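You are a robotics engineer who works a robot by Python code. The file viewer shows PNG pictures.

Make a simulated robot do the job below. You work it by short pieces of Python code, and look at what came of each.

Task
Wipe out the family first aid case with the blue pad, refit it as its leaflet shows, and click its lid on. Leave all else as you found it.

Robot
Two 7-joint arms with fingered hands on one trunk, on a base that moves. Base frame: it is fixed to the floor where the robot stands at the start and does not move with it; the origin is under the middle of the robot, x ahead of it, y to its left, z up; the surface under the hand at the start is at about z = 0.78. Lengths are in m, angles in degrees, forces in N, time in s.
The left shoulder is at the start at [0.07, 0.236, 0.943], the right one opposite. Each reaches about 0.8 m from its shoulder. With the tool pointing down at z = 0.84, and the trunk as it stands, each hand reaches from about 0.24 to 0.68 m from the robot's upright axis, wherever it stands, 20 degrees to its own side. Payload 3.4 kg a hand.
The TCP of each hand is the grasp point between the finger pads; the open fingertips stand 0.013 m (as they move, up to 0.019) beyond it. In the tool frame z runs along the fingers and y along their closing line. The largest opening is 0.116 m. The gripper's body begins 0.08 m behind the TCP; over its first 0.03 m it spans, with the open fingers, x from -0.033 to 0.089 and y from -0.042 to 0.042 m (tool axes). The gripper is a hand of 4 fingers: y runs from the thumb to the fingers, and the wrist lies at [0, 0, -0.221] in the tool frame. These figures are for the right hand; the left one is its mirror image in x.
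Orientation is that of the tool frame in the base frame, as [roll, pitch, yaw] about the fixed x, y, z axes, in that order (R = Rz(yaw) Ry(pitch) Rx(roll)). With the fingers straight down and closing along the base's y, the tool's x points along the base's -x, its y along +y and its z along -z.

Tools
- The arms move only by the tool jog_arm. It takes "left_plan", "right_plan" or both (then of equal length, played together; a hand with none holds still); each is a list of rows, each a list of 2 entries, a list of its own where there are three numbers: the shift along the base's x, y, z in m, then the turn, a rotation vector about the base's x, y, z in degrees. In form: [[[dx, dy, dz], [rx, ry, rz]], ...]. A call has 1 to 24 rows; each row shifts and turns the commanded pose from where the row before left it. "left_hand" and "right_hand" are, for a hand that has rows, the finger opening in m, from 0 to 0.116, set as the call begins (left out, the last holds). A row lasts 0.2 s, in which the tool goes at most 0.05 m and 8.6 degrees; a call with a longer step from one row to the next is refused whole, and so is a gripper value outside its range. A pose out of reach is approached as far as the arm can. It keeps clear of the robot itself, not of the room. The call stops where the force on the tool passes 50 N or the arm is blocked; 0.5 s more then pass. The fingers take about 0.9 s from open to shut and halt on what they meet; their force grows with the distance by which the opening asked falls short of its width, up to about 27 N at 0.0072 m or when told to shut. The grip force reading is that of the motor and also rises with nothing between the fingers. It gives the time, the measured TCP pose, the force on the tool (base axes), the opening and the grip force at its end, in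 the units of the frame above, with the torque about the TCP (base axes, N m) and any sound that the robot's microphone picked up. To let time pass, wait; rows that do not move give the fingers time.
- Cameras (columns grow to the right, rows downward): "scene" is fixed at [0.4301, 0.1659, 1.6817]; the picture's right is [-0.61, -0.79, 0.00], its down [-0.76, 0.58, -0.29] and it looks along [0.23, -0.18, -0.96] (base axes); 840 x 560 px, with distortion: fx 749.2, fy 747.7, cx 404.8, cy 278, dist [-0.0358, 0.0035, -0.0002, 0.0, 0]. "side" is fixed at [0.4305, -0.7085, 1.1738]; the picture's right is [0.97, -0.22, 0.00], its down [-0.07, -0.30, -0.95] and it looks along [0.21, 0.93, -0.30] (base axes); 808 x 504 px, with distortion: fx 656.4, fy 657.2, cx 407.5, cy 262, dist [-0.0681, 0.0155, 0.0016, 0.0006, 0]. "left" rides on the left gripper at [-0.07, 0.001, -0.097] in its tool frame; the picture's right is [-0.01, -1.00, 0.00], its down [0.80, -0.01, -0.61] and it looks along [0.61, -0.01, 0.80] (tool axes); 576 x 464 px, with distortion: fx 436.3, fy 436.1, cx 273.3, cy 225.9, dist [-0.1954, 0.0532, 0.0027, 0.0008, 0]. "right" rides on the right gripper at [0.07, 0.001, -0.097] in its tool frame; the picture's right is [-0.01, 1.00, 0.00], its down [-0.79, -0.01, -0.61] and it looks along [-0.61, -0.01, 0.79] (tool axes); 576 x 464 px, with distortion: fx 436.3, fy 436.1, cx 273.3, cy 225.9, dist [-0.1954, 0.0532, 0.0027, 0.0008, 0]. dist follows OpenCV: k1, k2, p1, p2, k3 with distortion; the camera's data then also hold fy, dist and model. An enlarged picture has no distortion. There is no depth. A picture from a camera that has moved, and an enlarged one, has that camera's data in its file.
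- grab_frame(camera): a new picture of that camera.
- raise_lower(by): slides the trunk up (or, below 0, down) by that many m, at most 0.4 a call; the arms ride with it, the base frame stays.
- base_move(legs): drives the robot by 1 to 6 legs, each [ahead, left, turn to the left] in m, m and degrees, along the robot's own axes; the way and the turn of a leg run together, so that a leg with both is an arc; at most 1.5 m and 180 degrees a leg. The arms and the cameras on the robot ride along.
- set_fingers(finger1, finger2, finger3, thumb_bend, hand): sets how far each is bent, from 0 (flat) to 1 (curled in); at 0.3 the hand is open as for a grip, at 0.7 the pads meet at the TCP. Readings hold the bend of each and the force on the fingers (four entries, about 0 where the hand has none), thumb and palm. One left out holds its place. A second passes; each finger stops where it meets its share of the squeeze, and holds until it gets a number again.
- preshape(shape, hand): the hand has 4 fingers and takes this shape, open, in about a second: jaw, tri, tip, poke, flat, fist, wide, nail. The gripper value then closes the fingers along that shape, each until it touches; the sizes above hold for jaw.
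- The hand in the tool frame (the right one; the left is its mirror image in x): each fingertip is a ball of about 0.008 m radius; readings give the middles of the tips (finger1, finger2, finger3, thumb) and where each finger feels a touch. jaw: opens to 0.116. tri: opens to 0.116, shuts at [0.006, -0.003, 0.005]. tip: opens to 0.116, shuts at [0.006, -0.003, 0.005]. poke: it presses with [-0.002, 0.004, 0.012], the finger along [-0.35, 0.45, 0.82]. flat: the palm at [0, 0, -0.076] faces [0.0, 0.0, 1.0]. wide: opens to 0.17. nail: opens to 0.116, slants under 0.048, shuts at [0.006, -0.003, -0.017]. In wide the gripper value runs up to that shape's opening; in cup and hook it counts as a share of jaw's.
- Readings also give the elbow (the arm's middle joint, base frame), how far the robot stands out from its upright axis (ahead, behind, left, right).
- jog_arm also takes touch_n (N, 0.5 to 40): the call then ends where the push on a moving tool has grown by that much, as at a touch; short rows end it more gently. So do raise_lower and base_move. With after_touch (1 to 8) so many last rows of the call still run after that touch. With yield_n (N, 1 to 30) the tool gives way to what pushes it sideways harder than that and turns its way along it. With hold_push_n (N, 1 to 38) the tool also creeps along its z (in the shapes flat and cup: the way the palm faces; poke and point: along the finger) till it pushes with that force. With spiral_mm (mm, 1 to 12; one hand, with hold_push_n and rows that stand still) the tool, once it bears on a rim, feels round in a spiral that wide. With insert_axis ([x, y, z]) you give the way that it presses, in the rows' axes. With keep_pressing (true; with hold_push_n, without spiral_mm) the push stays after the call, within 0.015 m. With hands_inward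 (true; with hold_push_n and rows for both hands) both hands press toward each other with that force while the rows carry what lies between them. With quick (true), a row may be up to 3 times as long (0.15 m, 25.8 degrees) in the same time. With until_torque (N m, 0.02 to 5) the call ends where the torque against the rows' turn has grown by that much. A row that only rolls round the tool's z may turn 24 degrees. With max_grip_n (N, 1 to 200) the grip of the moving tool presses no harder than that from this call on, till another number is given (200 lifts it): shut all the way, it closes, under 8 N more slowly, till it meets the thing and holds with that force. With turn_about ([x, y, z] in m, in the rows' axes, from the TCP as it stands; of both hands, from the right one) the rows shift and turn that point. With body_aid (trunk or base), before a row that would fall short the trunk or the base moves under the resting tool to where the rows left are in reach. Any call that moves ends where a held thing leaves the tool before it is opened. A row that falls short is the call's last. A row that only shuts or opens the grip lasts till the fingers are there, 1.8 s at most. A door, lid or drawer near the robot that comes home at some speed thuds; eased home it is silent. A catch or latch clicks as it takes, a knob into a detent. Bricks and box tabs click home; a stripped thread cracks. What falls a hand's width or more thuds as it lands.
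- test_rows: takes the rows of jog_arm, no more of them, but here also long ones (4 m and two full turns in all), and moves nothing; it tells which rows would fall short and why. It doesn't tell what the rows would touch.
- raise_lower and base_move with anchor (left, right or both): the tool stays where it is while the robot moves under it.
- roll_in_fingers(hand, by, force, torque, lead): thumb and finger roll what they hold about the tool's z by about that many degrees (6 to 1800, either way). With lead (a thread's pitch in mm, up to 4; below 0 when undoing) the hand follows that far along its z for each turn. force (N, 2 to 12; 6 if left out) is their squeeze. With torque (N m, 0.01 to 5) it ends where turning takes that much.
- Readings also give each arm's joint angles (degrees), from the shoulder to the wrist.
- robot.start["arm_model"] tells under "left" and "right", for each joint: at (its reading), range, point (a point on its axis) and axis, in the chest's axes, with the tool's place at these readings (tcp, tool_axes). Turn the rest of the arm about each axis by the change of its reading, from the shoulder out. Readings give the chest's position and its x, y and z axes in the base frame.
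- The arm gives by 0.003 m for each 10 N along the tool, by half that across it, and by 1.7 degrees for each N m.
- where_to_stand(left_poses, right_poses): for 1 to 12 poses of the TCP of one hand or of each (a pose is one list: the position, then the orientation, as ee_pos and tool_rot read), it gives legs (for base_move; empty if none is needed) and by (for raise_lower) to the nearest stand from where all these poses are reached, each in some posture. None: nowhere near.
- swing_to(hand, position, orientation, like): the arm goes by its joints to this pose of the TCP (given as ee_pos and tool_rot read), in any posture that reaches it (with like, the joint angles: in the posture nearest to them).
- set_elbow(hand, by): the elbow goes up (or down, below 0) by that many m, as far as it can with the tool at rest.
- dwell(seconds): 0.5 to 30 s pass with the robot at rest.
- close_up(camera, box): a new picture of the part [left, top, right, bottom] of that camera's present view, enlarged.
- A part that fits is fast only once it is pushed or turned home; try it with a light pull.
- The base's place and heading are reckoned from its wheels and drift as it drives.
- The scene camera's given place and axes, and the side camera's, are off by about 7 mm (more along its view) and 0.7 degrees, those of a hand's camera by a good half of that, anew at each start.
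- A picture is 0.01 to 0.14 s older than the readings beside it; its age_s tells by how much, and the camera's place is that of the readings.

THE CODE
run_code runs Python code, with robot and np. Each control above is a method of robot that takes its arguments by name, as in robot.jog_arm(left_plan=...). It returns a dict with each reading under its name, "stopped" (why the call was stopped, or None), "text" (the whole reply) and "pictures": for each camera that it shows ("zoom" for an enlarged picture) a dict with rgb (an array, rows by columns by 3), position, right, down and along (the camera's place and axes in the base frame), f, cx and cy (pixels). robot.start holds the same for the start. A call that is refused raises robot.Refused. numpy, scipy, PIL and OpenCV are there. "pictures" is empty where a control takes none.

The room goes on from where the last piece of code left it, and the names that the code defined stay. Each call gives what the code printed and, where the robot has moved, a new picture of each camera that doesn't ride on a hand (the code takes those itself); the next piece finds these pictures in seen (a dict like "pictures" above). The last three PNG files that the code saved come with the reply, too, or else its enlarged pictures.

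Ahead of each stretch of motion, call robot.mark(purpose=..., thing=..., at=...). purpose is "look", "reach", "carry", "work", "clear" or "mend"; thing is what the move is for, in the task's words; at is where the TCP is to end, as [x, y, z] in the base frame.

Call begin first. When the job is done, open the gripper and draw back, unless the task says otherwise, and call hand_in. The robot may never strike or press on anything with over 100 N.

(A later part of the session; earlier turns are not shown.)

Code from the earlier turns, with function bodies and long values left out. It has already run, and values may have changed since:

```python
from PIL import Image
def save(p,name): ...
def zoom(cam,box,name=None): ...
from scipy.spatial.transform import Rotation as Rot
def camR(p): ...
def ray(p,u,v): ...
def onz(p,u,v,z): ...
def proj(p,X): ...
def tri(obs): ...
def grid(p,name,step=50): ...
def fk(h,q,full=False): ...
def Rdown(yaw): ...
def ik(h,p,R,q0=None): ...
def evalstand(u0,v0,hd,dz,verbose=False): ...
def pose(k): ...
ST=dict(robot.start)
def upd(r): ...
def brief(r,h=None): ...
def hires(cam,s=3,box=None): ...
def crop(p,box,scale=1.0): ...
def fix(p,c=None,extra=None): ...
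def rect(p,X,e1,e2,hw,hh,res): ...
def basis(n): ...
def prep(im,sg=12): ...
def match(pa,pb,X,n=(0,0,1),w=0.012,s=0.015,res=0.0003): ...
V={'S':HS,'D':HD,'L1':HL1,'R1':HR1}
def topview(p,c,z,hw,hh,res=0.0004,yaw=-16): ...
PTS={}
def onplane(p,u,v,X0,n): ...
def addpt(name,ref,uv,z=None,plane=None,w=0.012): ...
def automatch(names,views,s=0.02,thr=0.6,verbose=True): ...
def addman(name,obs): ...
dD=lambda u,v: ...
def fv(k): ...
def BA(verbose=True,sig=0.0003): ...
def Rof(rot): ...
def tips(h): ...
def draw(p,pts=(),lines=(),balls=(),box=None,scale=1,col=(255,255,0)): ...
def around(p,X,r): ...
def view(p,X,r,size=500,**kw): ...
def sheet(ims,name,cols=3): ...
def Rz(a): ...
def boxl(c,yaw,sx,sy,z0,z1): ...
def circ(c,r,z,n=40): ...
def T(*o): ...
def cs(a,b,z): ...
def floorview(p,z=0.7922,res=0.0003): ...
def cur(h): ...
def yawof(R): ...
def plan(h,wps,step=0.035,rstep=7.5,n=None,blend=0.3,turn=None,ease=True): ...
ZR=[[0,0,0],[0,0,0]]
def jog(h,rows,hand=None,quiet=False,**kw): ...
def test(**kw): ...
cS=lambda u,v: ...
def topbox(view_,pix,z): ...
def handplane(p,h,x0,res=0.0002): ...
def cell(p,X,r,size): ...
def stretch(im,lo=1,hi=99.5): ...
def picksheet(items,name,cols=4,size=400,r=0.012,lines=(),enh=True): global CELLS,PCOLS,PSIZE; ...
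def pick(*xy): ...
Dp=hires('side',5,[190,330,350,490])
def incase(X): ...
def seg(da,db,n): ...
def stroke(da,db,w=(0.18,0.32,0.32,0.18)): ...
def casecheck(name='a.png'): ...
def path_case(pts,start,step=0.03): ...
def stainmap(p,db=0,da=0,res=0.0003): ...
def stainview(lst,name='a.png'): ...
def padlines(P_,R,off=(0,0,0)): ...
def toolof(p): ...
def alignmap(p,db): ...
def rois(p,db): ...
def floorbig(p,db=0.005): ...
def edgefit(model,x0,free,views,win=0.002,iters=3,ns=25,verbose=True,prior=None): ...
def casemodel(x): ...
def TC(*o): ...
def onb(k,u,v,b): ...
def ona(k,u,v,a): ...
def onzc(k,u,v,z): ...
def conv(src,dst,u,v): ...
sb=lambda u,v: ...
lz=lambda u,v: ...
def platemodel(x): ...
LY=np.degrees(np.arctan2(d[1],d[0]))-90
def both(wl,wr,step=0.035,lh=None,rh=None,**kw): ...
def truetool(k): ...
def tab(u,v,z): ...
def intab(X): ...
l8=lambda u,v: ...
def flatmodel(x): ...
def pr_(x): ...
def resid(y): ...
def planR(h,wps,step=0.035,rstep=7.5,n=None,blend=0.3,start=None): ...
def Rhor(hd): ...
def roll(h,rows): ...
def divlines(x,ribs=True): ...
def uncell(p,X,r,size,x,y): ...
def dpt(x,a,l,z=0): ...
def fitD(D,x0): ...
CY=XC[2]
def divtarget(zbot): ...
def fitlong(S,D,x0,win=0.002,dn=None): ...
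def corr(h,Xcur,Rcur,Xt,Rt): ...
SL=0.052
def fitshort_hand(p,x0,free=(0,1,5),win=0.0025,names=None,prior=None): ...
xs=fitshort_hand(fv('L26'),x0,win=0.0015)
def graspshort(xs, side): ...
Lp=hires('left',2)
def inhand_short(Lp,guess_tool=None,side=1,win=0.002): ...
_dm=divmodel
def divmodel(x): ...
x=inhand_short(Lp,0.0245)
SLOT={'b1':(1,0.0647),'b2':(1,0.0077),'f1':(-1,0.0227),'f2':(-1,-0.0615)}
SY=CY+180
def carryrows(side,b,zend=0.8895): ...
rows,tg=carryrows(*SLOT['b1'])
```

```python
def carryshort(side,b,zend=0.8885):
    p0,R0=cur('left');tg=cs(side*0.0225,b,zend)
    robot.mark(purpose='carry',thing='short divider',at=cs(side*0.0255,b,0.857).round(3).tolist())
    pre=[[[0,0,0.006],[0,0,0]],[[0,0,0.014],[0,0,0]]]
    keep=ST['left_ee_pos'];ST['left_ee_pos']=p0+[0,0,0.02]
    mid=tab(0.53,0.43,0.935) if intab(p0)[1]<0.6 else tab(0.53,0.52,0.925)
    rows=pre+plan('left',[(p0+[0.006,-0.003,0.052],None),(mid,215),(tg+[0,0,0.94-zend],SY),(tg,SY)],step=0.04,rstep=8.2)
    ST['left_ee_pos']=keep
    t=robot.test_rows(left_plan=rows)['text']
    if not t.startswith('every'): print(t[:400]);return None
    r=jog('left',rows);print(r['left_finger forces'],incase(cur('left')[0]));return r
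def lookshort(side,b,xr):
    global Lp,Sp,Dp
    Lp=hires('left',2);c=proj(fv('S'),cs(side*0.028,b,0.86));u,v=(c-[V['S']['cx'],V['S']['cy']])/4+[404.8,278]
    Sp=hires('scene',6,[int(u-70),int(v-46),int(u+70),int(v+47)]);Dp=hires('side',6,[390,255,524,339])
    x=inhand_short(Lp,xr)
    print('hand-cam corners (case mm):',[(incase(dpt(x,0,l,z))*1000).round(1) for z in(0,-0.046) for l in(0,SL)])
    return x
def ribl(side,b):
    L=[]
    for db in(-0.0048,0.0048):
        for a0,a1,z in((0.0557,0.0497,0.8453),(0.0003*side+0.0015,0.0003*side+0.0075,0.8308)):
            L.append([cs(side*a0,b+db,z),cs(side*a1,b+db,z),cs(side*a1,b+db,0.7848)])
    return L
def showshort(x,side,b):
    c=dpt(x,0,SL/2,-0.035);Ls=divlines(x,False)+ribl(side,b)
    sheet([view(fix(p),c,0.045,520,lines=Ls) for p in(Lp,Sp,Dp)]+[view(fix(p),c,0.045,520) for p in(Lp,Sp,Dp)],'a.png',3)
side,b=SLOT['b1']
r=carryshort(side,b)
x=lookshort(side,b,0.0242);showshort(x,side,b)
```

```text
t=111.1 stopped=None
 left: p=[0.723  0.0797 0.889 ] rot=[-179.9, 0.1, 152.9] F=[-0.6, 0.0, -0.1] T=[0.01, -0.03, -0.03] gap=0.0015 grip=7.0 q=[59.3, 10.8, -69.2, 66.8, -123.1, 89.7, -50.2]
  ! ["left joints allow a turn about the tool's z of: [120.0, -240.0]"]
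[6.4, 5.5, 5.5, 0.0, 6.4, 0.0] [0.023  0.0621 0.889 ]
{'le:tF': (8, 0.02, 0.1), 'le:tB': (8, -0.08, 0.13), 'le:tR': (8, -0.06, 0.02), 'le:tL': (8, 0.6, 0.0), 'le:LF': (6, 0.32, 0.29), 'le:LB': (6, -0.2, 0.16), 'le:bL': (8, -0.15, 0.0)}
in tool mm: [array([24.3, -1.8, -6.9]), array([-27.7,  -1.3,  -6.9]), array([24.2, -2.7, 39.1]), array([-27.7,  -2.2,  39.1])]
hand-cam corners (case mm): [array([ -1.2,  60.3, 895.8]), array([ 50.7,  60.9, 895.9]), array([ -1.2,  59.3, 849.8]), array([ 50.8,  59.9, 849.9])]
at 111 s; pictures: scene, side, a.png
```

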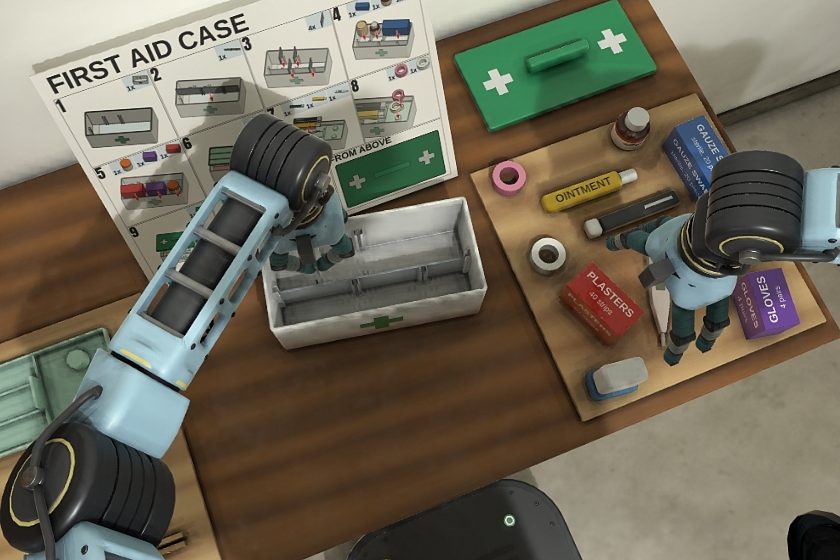

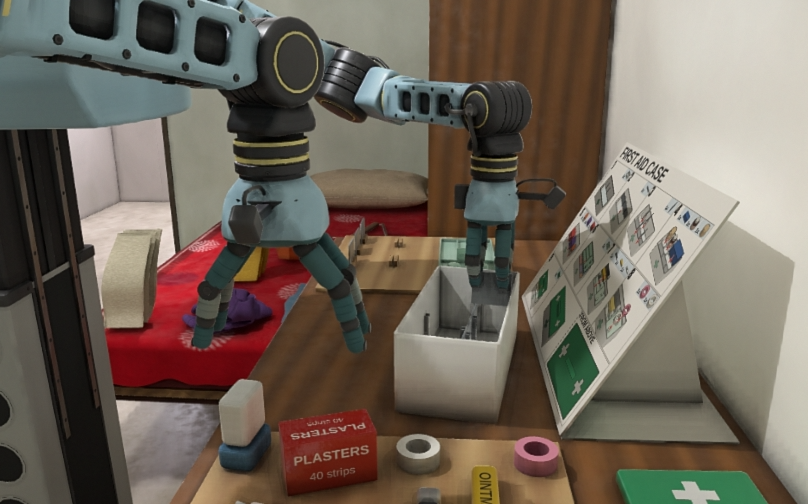

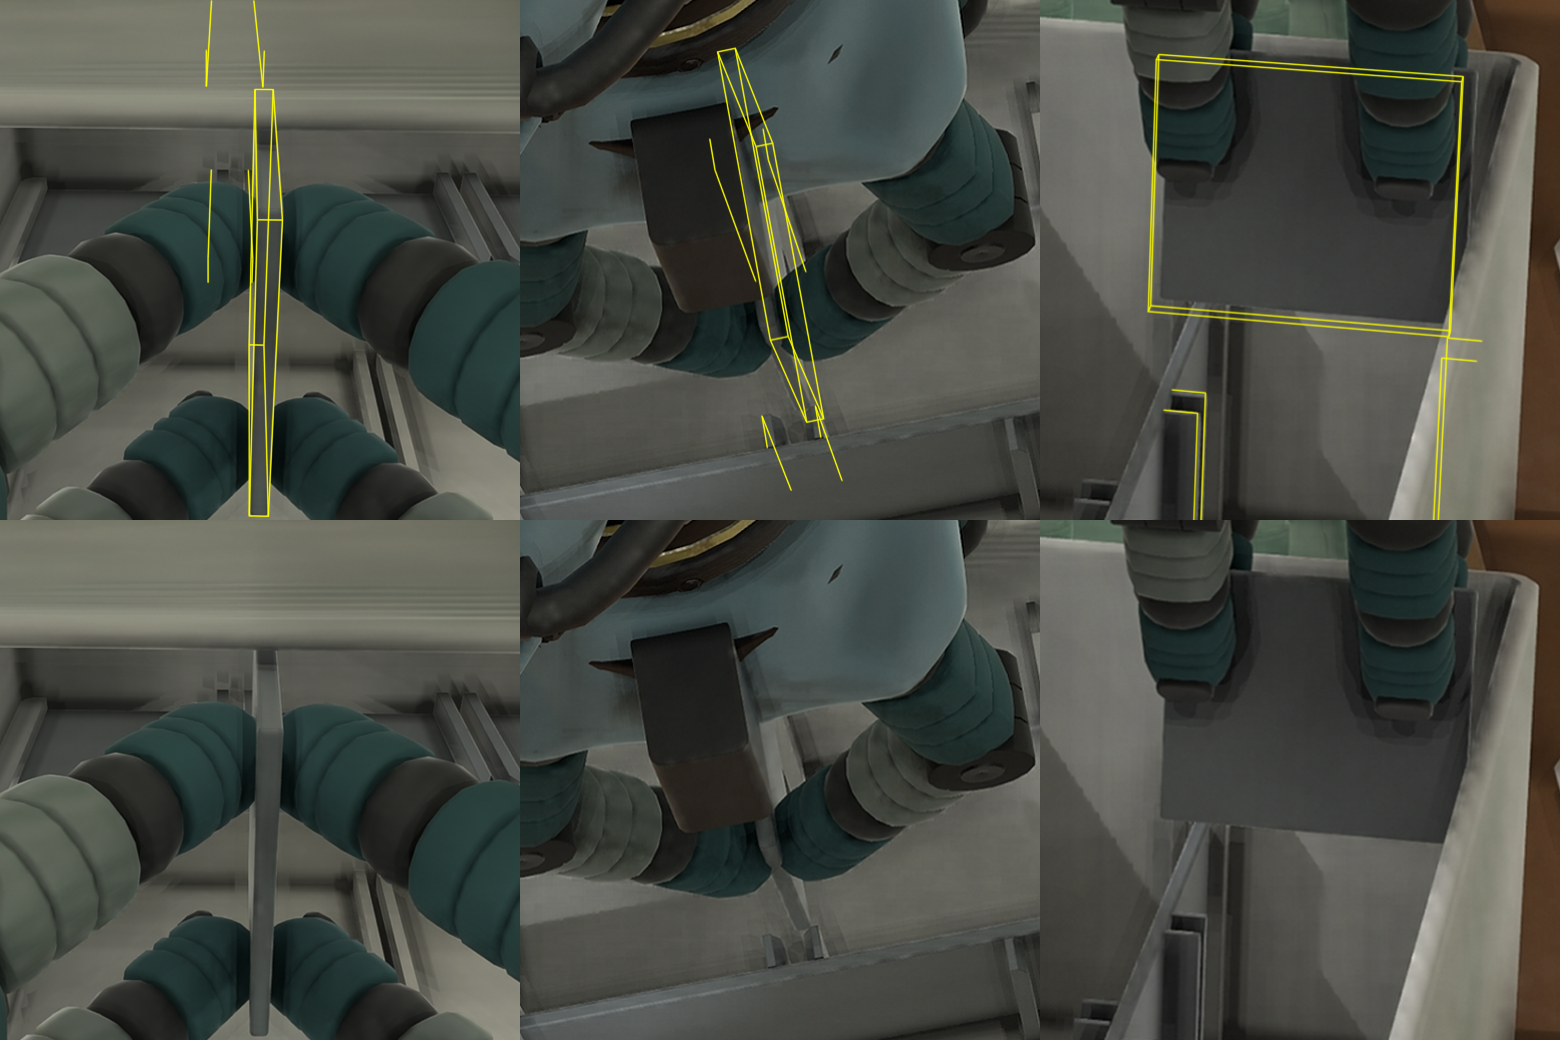

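```python
def fixedfit(x,dx=(0,0,0),sn=None,dn=None,win=0.002):
    x0=x.copy();x0[:3]+=Rz(CY)@np.array(dx)
    sn=sn or [('RF',0.4,0.95),('RB',0.4,0.95),('bR',0.3,0.7)];dn=dn or [('RB',0.5,0.95),('bB',0.15,0.8),('tF',0.3,0.55),('LF',0.05,0.4)]
    y=edgefit(divmodel,x0,[0,1,2,3],[(fix(Sp),sn),(fix(Dp),dn)],win=win,iters=4,ns=8,prior=[.004,.004,.004,2,1,1,1])
    print('corners (case mm):',[(incase(dpt(y,0,l,z))*1000).round(1) for z in(0,-0.046) for l in(0,SL)],y[3:6].round(2))
    return y
y=fixedfit(x,(0.0018,0.0018,0.0008),win=0.0013)
c=dpt(y,0,0.01,-0.04);Ls=divlines(y,False)+ribl(side,b)
sheet([view(fix(Sp),c,0.022,760,lines=Ls),view(fix(Dp),dpt(y,0,SL/2,-0.03),0.04,760,lines=Ls)],'a.png',2)
```

```text
{'sc:RF': (8, 0.23, 0.05), 'sc:RB': (8, -0.21, 0.07), 'sc:bR': (8, 0.02, 0.11), 'si:RB': (8, -0.0, 0.04), 'si:bB': (8, 0.33, 0.02), 'si:tF': (8, -0.26, 0.06), 'si:LF': (8, 0.02, 0.08)}
corners (case mm): [array([  0.6,  61.7, 897.3]), array([ 52.6,  62.3, 897.3]), array([  0.7,  60.7, 851.3]), array([ 52.7,  61.3, 851.3])] [   0.01   -1.2  -116.53]
at 111 s; pictures: a.png
```

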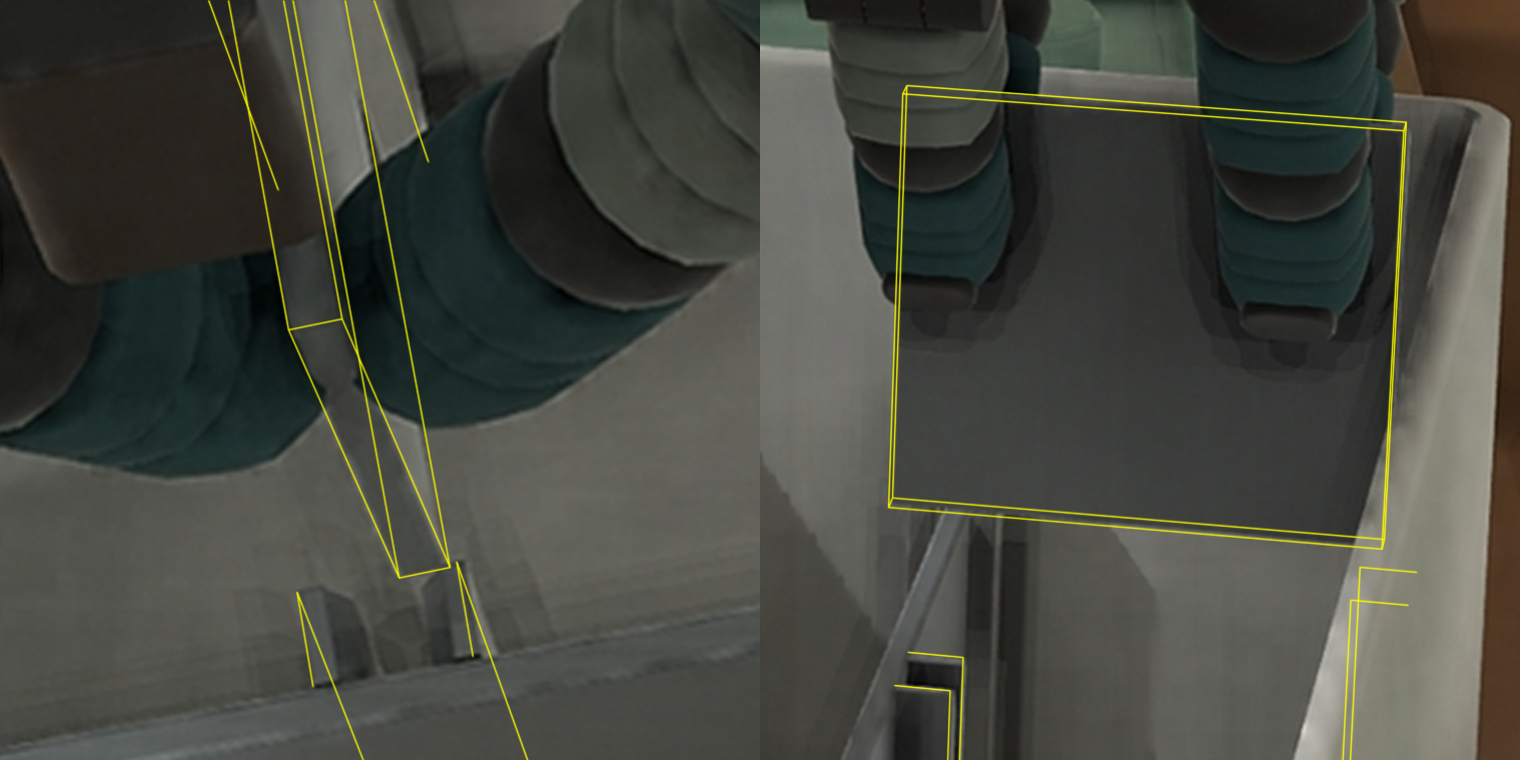

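```python
def align_rows(y,side,b,zbot):
    Rc=Rot.from_euler('xyz',y[3:6],degrees=True).as_matrix()
    a0=0.0025 if side>0 else -0.0541
    Pn,Rn=corr('left',np.array(y[:3]),Rc,cs(a0,b,zbot+0.0457),Rz(CY-90))
    return planR('left',[(Pn,Rn)],n=1)
robot.mark(purpose='work',thing='short divider into its slots',at=cs(0.0255,b,0.857).round(3).tolist())
rows=align_rows(y,side,b+0.0001,0.849);print(rows)
r=jog('left',rows+[ZR]+[[[0,0,-0.005],[0,0,0]]]*3,touch_n=3)
def relook(y,side,b,zbot):
    global Sp,Dp
    c=proj(fv('S'),cs(side*0.028,b,0.85));u,v=(c-[V['S']['cx'],V['S']['cy']])/4+[404.8,278]
    Sp=hires('scene',6,[int(u-70),int(v-46),int(u+70),int(v+47)]);Dp=hires('side',6,[390,262,524,346])
    a0=0.0025 if side>0 else -0.0541
    x=np.r_[cs(a0,b,zbot+0.0457),0,0,CY-90,SL];return x
def show2(y,side,b):
    Ls=divlines(y,False)+ribl(side,b)
    sheet([view(fix(Sp),dpt(y,0,0.01,-0.04),0.025,760,lines=Ls),view(fix(Dp),dpt(y,0,SL/2,-0.025),0.04,760,lines=Ls)],'a.png',2)
x=relook(y,side,b,0.834)
y=fixedfit(x,dn=[('RB',0.5,0.95),('bB',0.3,0.6),('tF',0.3,0.55)],win=0.0015);show2(y,side,b)
```

```text
[[[0.00305, 0.00186, -0.00262], [1.08, -0.533, -0.646]]]
t=113.2 stopped=None
 left: p=[0.7261 0.0816 0.8719] rot=[179.2, 0.2, 152.4] F=[-0.9, -1.5, 0.4] T=[-0.01, -0.01, -0.03] gap=0.0015 grip=6.4 q=[58.7, 9.9, -70.6, 63.9, -124.1, 87.6, -51.6]
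  ! ["left joints allow a turn about the tool's z of: [120.0, -240.0]"]
{'sc:RF': (8, 0.09, 0.18), 'sc:RB': (8, -0.13, 0.18), 'sc:bR': (8, 0.22, 0.16), 'si:RB': (8, -0.09, 0.12), 'si:bB': (8, 0.2, 0.13), 'si:tF': (8, -0.17, 0.09)}
corners (case mm): [array([  2.5,  65.1, 879.4]), array([ 54.5,  65.1, 880.3]), array([  3.3,  65.1, 833.4]), array([ 55.3,  65.1, 834.3])] [   0.98    0.   -117.18]
at 113 s; pictures: scene, side, a.png
```

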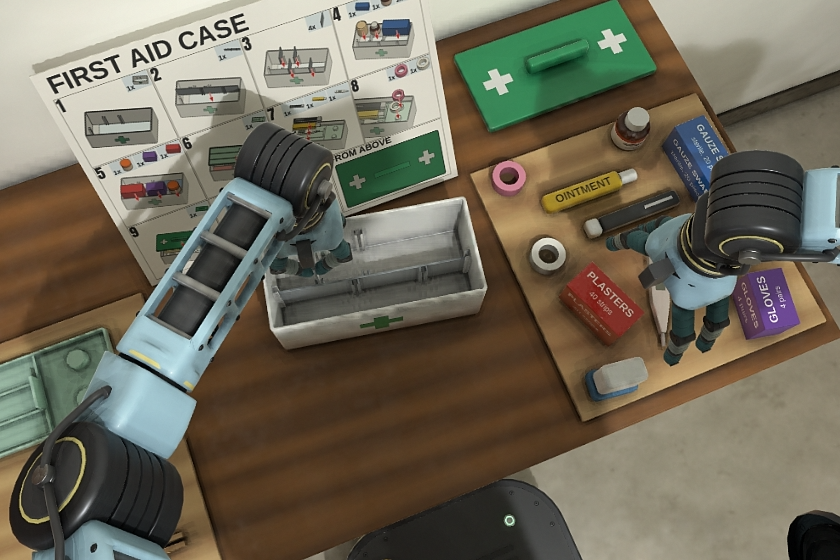

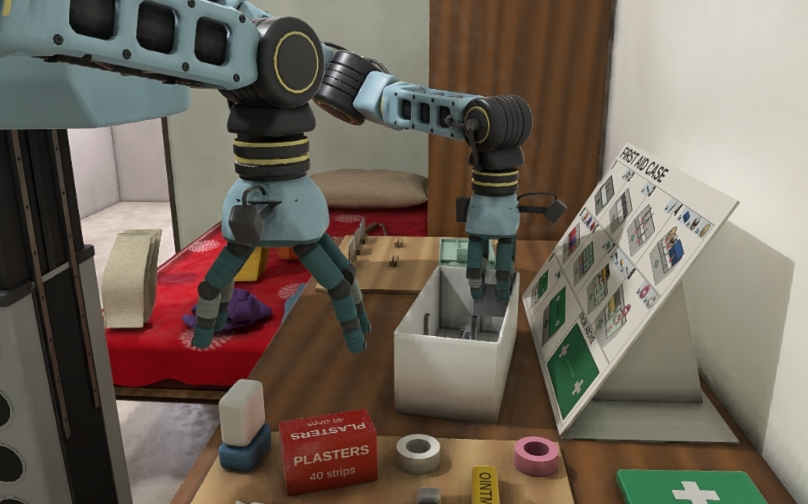

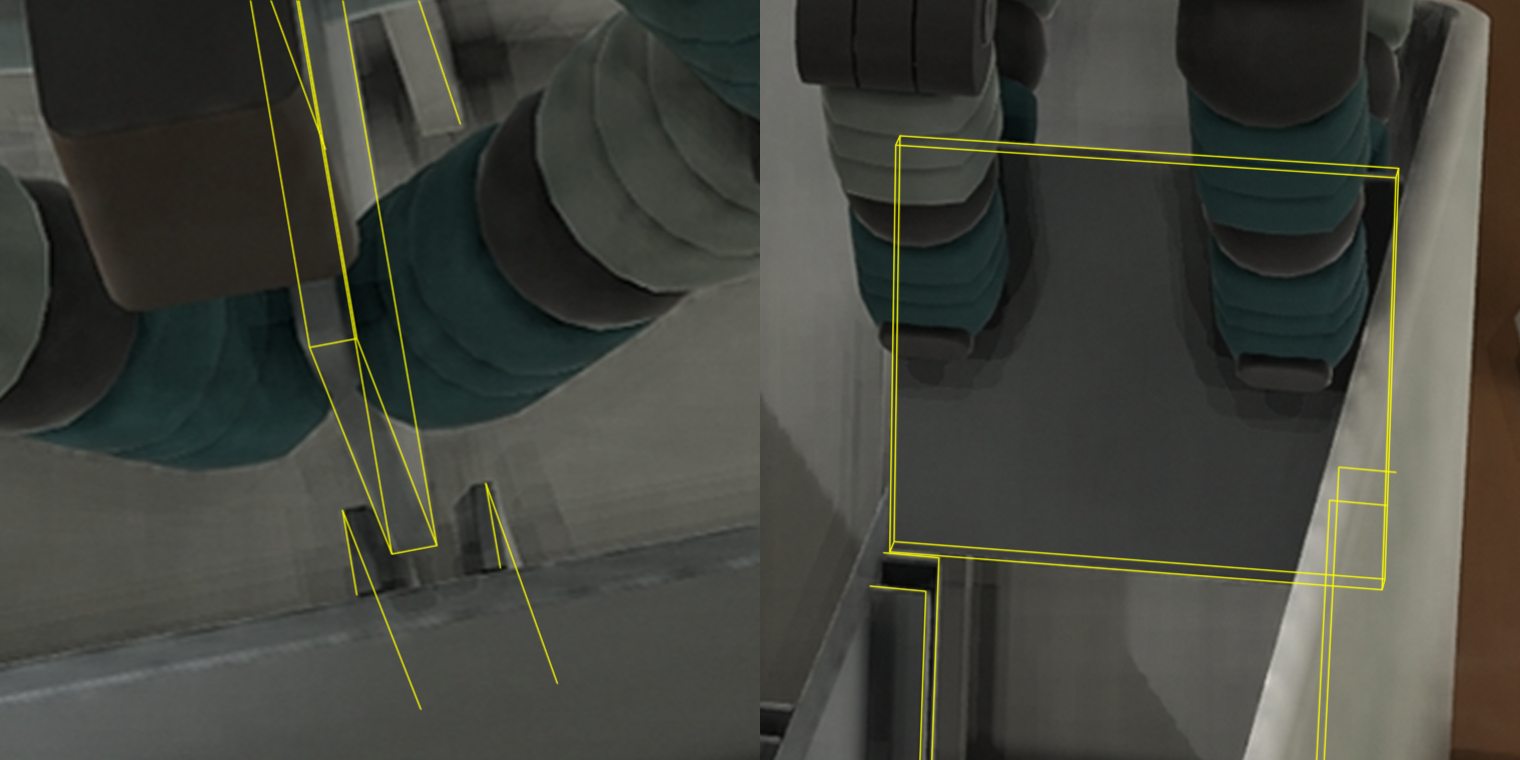

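```python
r=jog('left',[[(Rz(CY)@np.array([-0.0003,0,-0.005])).tolist(),[0,0,0]]]+[[[0,0,-0.004],[0,0,0]]]*3,touch_n=3)
print(r['left_finger forces'])
```

```text
t=114.3 stopped=stopped in row 3 (left hand): the force on the tool changed by as much as was asked; the commanded pose now lies on the row's line, as far along as the tool got
 left: p=[0.7266 0.0832 0.8661] rot=[179.2, 0.1, 152.7] F=[-0.3, -0.8, 1.6] T=[-0.02, 0.04, 0.0] gap=0.0019 grip=6.7 q=[58.5, 9.7, -70.9, 63.3, -124.1, 87.1, -51.8]
  ! ["left joints allow a turn about the tool's z of: [120.0, -240.0]", "stopped in row 3 (left hand): the force on the tool changed by as much as was asked; the commanded pose now lies on the row's line, as far along as the tool got"]
[6.0, 5.9, 6.1, 0.0, 6.6, 0.0]
at 114 s; pictures: scene, side
```

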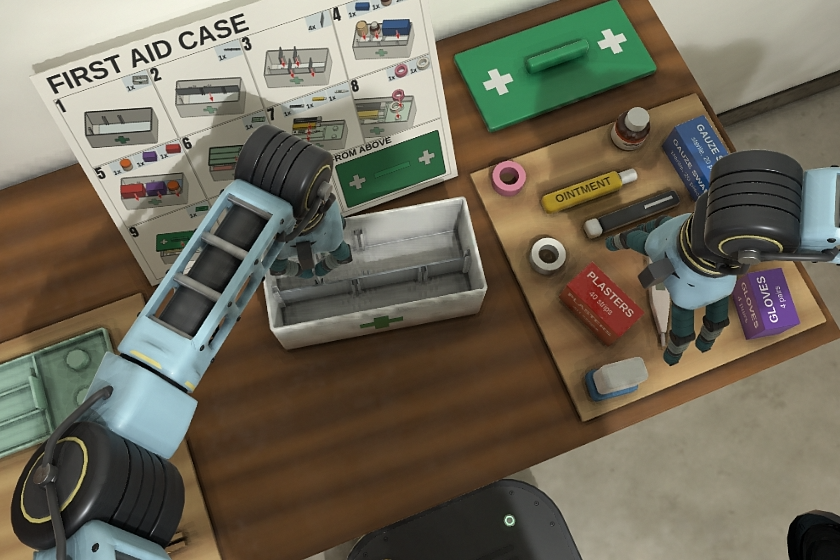

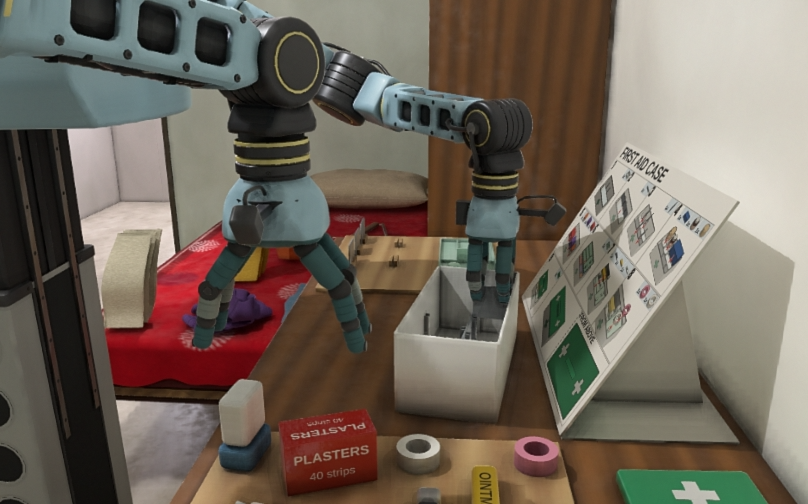

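```python
x=relook(y,side,b,0.828)
y=fixedfit(x,sn=[('RF',0.4,0.85),('RB',0.4,0.85)],dn=[('RB',0.5,0.9),('bB',0.3,0.6),('tF',0.3,0.55)],win=0.002)
Ls=divlines(y,False)+ribl(side,b)
sheet([view(fix(Sp),dpt(y,0,0.0,-0.045),0.014,750,lines=l) for l in(Ls,[])]+[view(fix(Dp),dpt(y,0,0.015,-0.035),0.03,750,lines=l) for l in(Ls,[])],'a.png',2)
im=np.array(Image.open('a.png'));im[:,750:]=stretch(im[:,750:]);Image.fromarray(im).save('a.png');print(r.get('left_touch'))
```

```text
{'sc:RF': (8, 0.02, 0.17), 'sc:RB': (8, -0.06, 0.35), 'si:RB': (8, 0.02, 0.19), 'si:bB': (8, 0.07, 0.1), 'si:tF': (8, -0.03, 0.11)}
corners (case mm): [array([  2.8,  65.3, 876.6]), array([ 54.8,  65.3, 875.6]), array([  1.9,  65.3, 830.6]), array([ 53.9,  65.3, 829.6])] [  -1.11    0.   -117.18]
[[-0.019, 0.0011, 0.0041], [0.0187, 0.001, 0.0037], [0.0193, -0.0017, 0.0041], [-0.019, -0.0019, 0.0043]]
at 114 s; pictures: a.png
```

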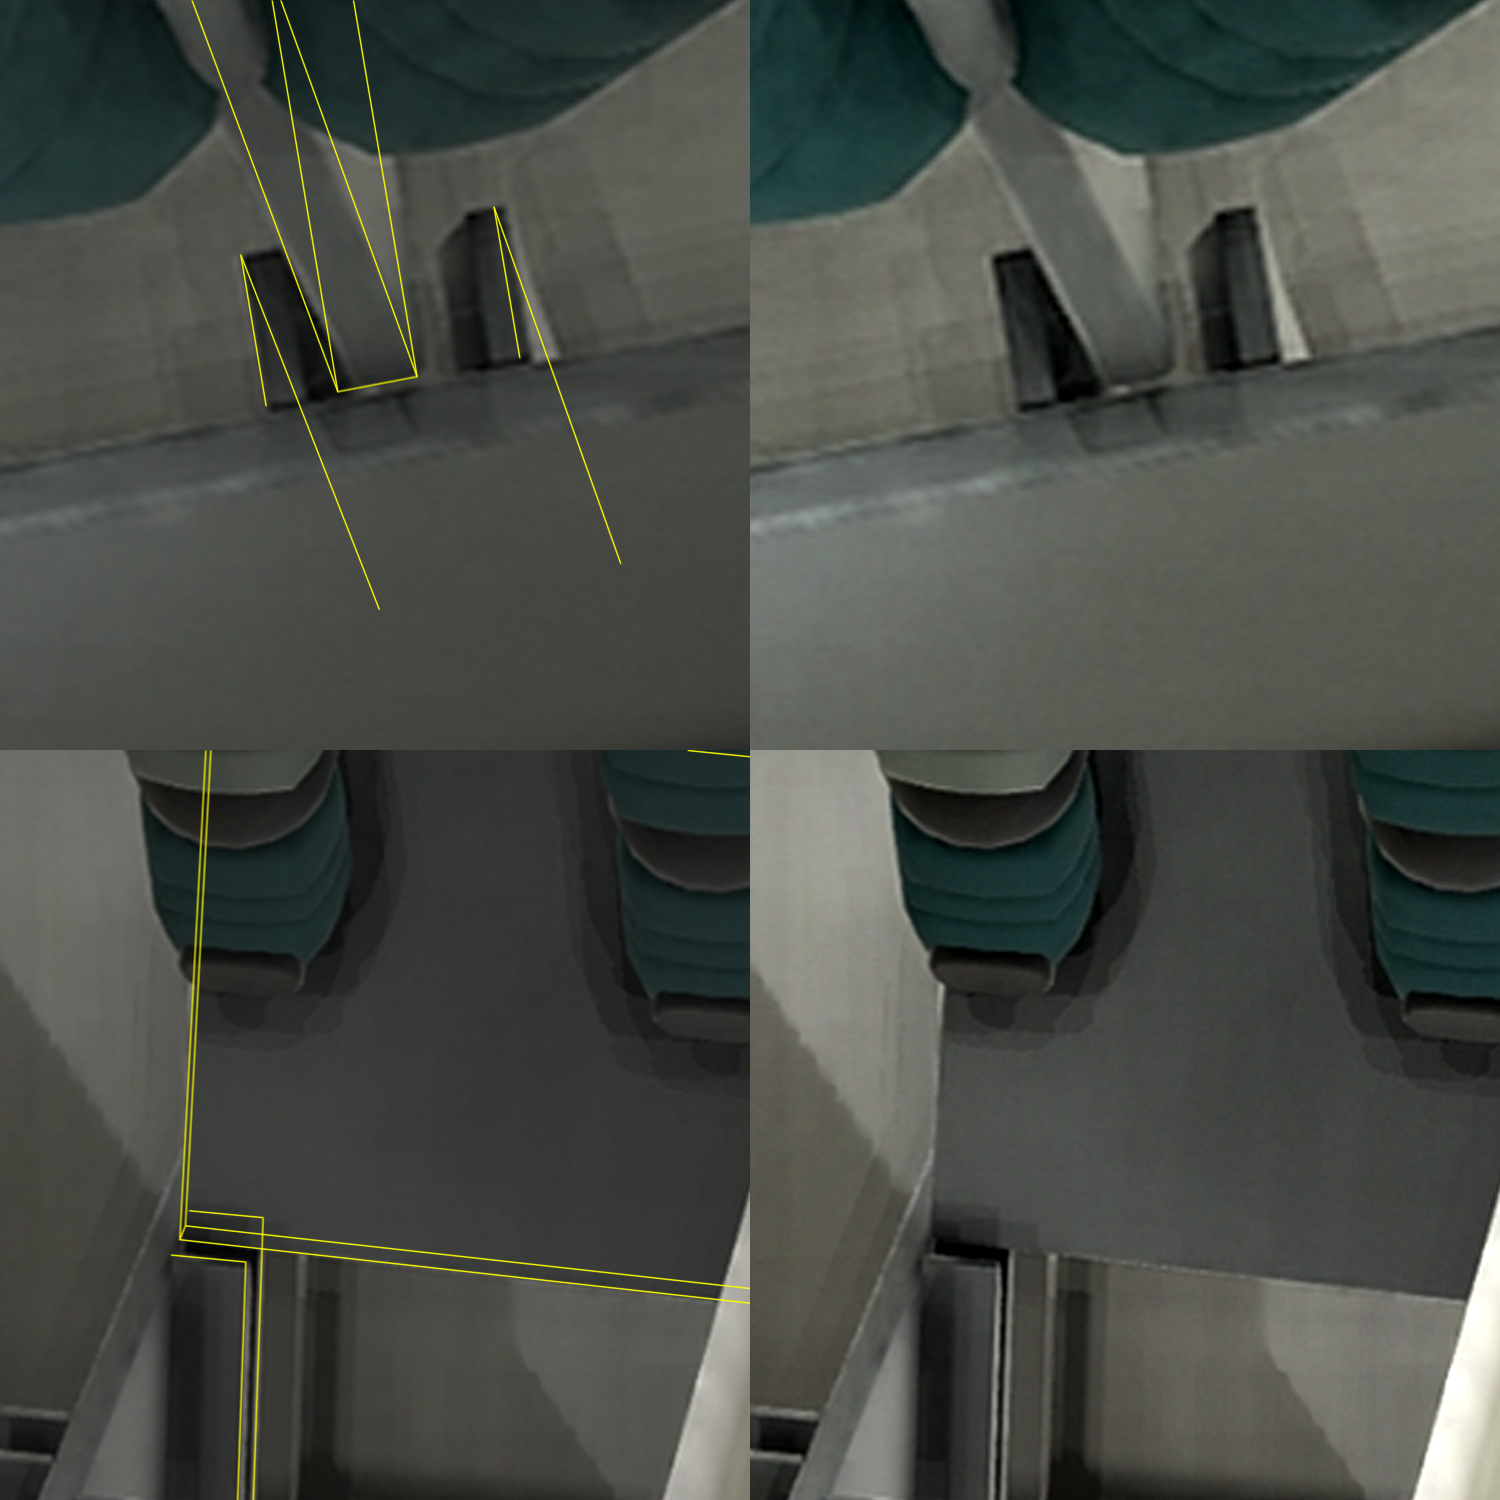

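```python
d=Rz(CY)@np.array([0.0012,-0.0003,0.0006])
r=jog('left',[[d.tolist(),[0,0,0]],ZR]+[[[0,0,-0.0035],[0,0,0]]]*4,touch_n=3)
print(r['left_finger forces'],r.get('left_touch'))
x=relook(y,side,b,0.817)
y=fixedfit(x,sn=[('RF',0.4,0.65),('RB',0.4,0.65)],dn=[('RB',0.5,0.7),('bB',0.3,0.55),('tF',0.3,0.55)],win=0.003);show2(y,side,b)
```

```text
t=116.1 stopped=None
 left: p=[0.727  0.0818 0.854 ] rot=[179.1, 0.2, 152.7] F=[0.0, -0.1, -0.5] T=[0.0, 0.0, 0.02] gap=0.0018 grip=7.3 q=[57.8, 8.9, -71.6, 61.2, -124.6, 85.1, -52.4]
  ! ["left joints allow a turn about the tool's z of: [120.0, -240.0]"]
[6.4, 5.5, 5.5, 0.0, 6.5, 0.0] [[-0.019, 0.0002, 0.0039], [0.0191, 0.0012, 0.0034], [0.0186, -0.0012, 0.004], [-0.0193, -0.002, 0.0038]]
{'sc:RF': (8, -0.08, 0.03), 'sc:RB': (8, 0.84, 0.5), 'si:RB': (8, 0.01, 0.12), 'si:bB': (8, 0.27, 0.06), 'si:tF': (8, -0.21, 0.17)}
corners (case mm): [array([  2.5,  65. , 862.7]), array([ 54.5,  65. , 863.2]), array([  3. ,  65. , 816.7]), array([ 55. ,  65. , 817.2])] [   0.58    0.   -117.18]
at 116 s; pictures: scene, side, a.png
```

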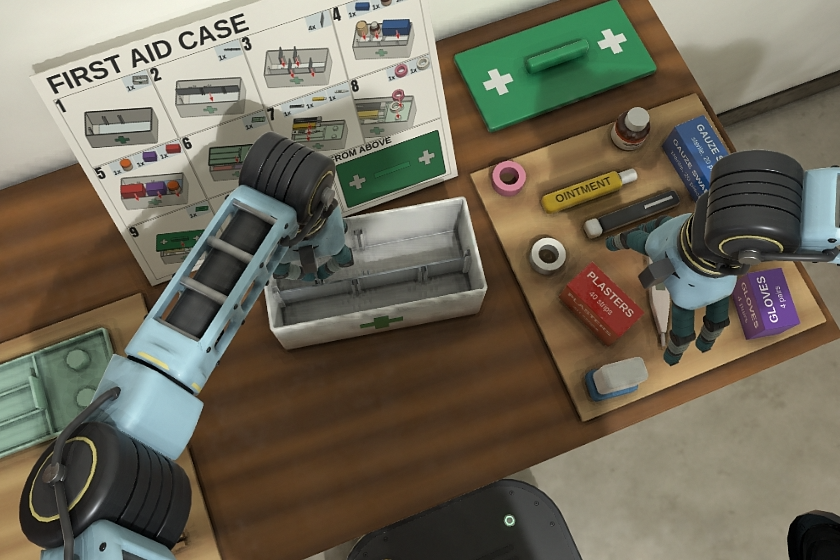

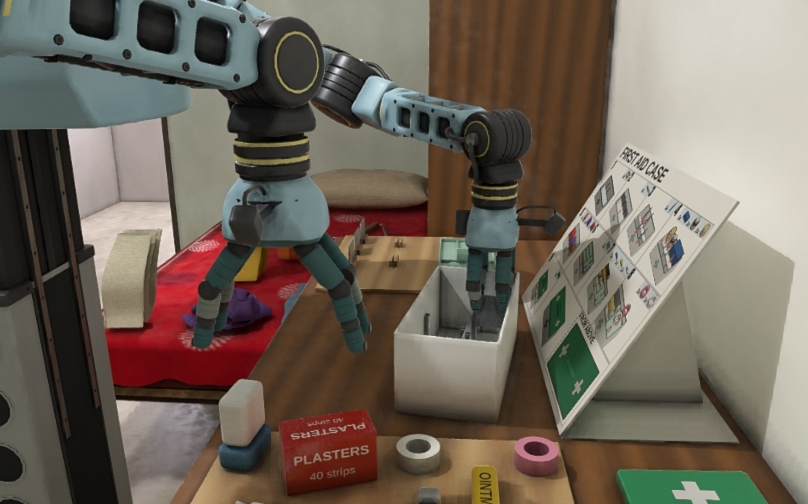

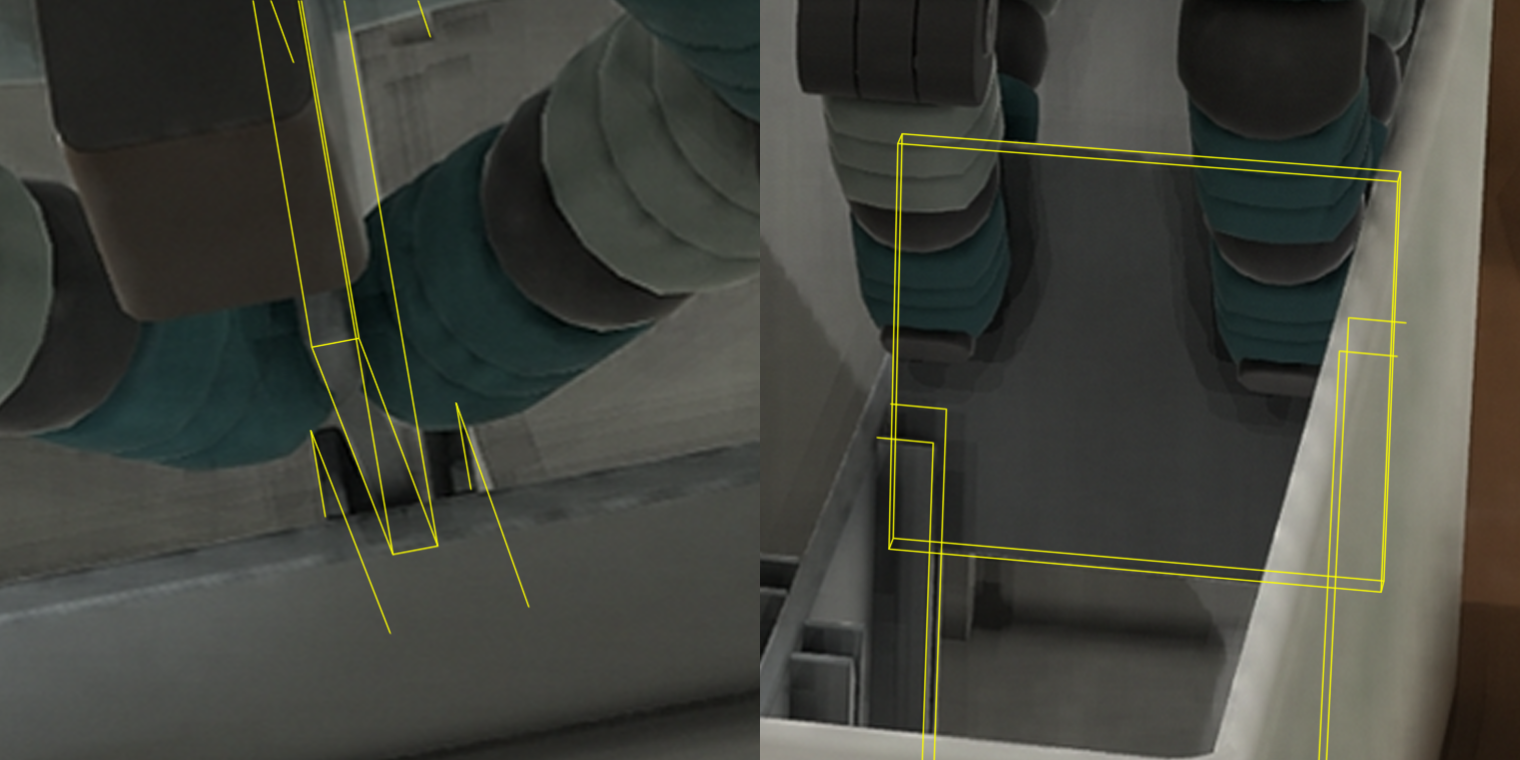

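```python
robot.mark(purpose='clear',thing='short divider',at=cs(0.02,b,0.91).round(3).tolist())
r=jog('left',[ZR,ZR],hand=0.014)
x=relook(y,side,b,0.7848);x[:3]+=Rz(CY)@np.array([0.0003,0,0]);show2(x,side,b)
```

```text
t=117.3 stopped=None
 left: p=[0.7272 0.0821 0.8539] rot=[179.1, 0.2, 152.7] F=[-0.6, -0.2, -0.5] T=[-0.02, -0.01, 0.01] gap=0.014 grip=0.0 q=[57.9, 8.8, -71.6, 61.0, -124.5, 85.1, -52.5]
  ! ["left joints allow a turn about the tool's z of: [120.0, -240.0]"]
at 117 s; pictures: scene, side, a.png
```

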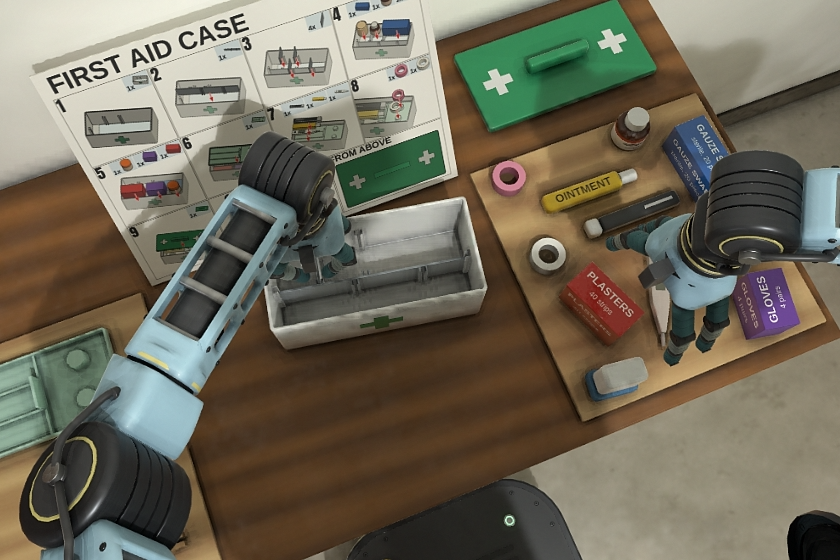

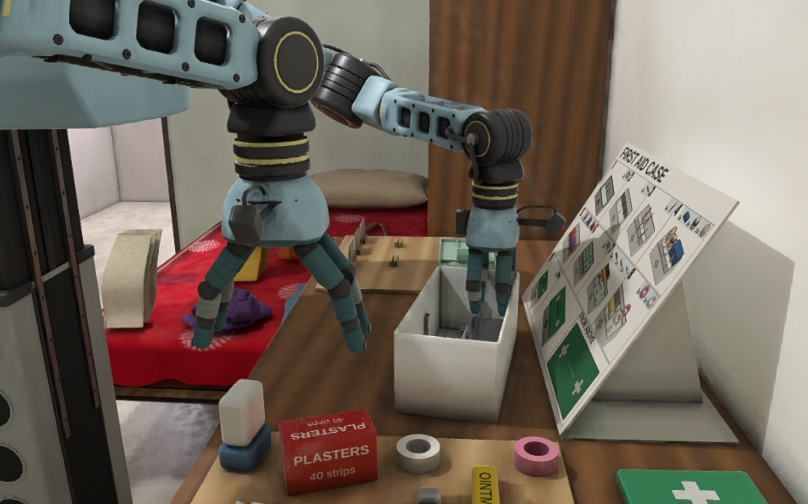

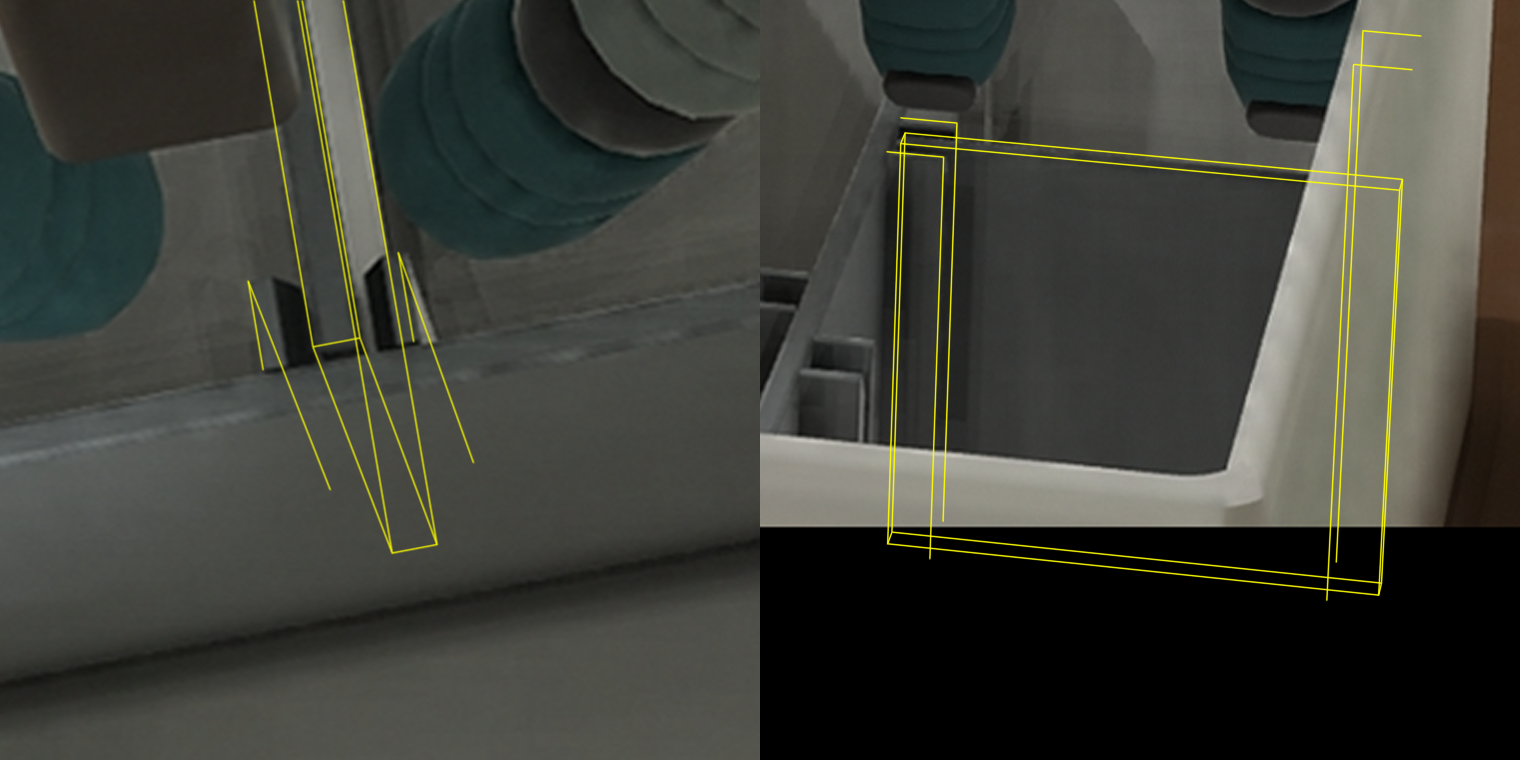

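```python
s2R=onz(fv('L26'),471/.7,21/.7,0.8345);print(s2R,(Rz(LY).T@(s2R-PTS['s1TR']['X'])*1000).round(1))
pitch=np.linalg.norm(s2R-PTS['s1TR']['X'])
def toshort(k,side):
    xs=np.r_[PTS['s1TR']['X'][:2]+(s2R-PTS['s1TR']['X'])[:2]*k,0.8345,0,0,-17.1,SL]
    g=dpt(xs,0,SL/2-side*0.003,-0.0065);p0=cur('left')[0];c=incase(p0)
    robot.mark(purpose='reach',thing='short divider',at=g.round(3).tolist())
    rows=plan('left',[(cs(c[0]*0.8,c[1],0.915),None),(tab(0.53,0.45+0.04*k,0.92),210),(g+[0,0,0.04],253)],step=0.045,rstep=8.3)
    t=robot.test_rows(left_plan=rows)['text']
    if not t.startswith('every'): print(t[:400]);return None
    r=jog('left',rows)
    Lp=hires('left',2);x=fitshort_hand(fix(Lp),xs,win=0.003,names=['tF','tB',('tR',0.3,0.7)]);print(xs,x)
    sheet([view(fix(Lp),dpt(x,0,SL/2,-0.01),0.04,600,lines=divlines(x,False))],'a.png',1)
    return x
xs=toshort(1,1)
```

```text
[0.589  0.4603 0.8345] [-0.3 80.5 -0.2]
t=121.7 stopped=None
 left: p=[0.5967 0.4825 0.8692] rot=[179.6, 0.1, -107.4] F=[0.2, 0.5, -0.6] T=[0.03, 0.02, 0.0] gap=0.0145 grip=0.1 q=[15.6, 98.1, -55.5, 125.3, -108.5, 53.7, 35.5]
  ! ["left joints allow a turn about the tool's z of: [210.0, -130.0]"]
{'le:tF': (10, 0.26, 0.07), 'le:tB': (10, -0.25, 0.06), 'le:tR': (10, 0.02, 0.02)}
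[  0.589    0.4603   0.8345   0.       0.     -17.1      0.052 ] [  0.5893   0.4602   0.8345   0.       0.     -16.7626   0.052 ]
at 122 s; pictures: scene, side, a.png
```

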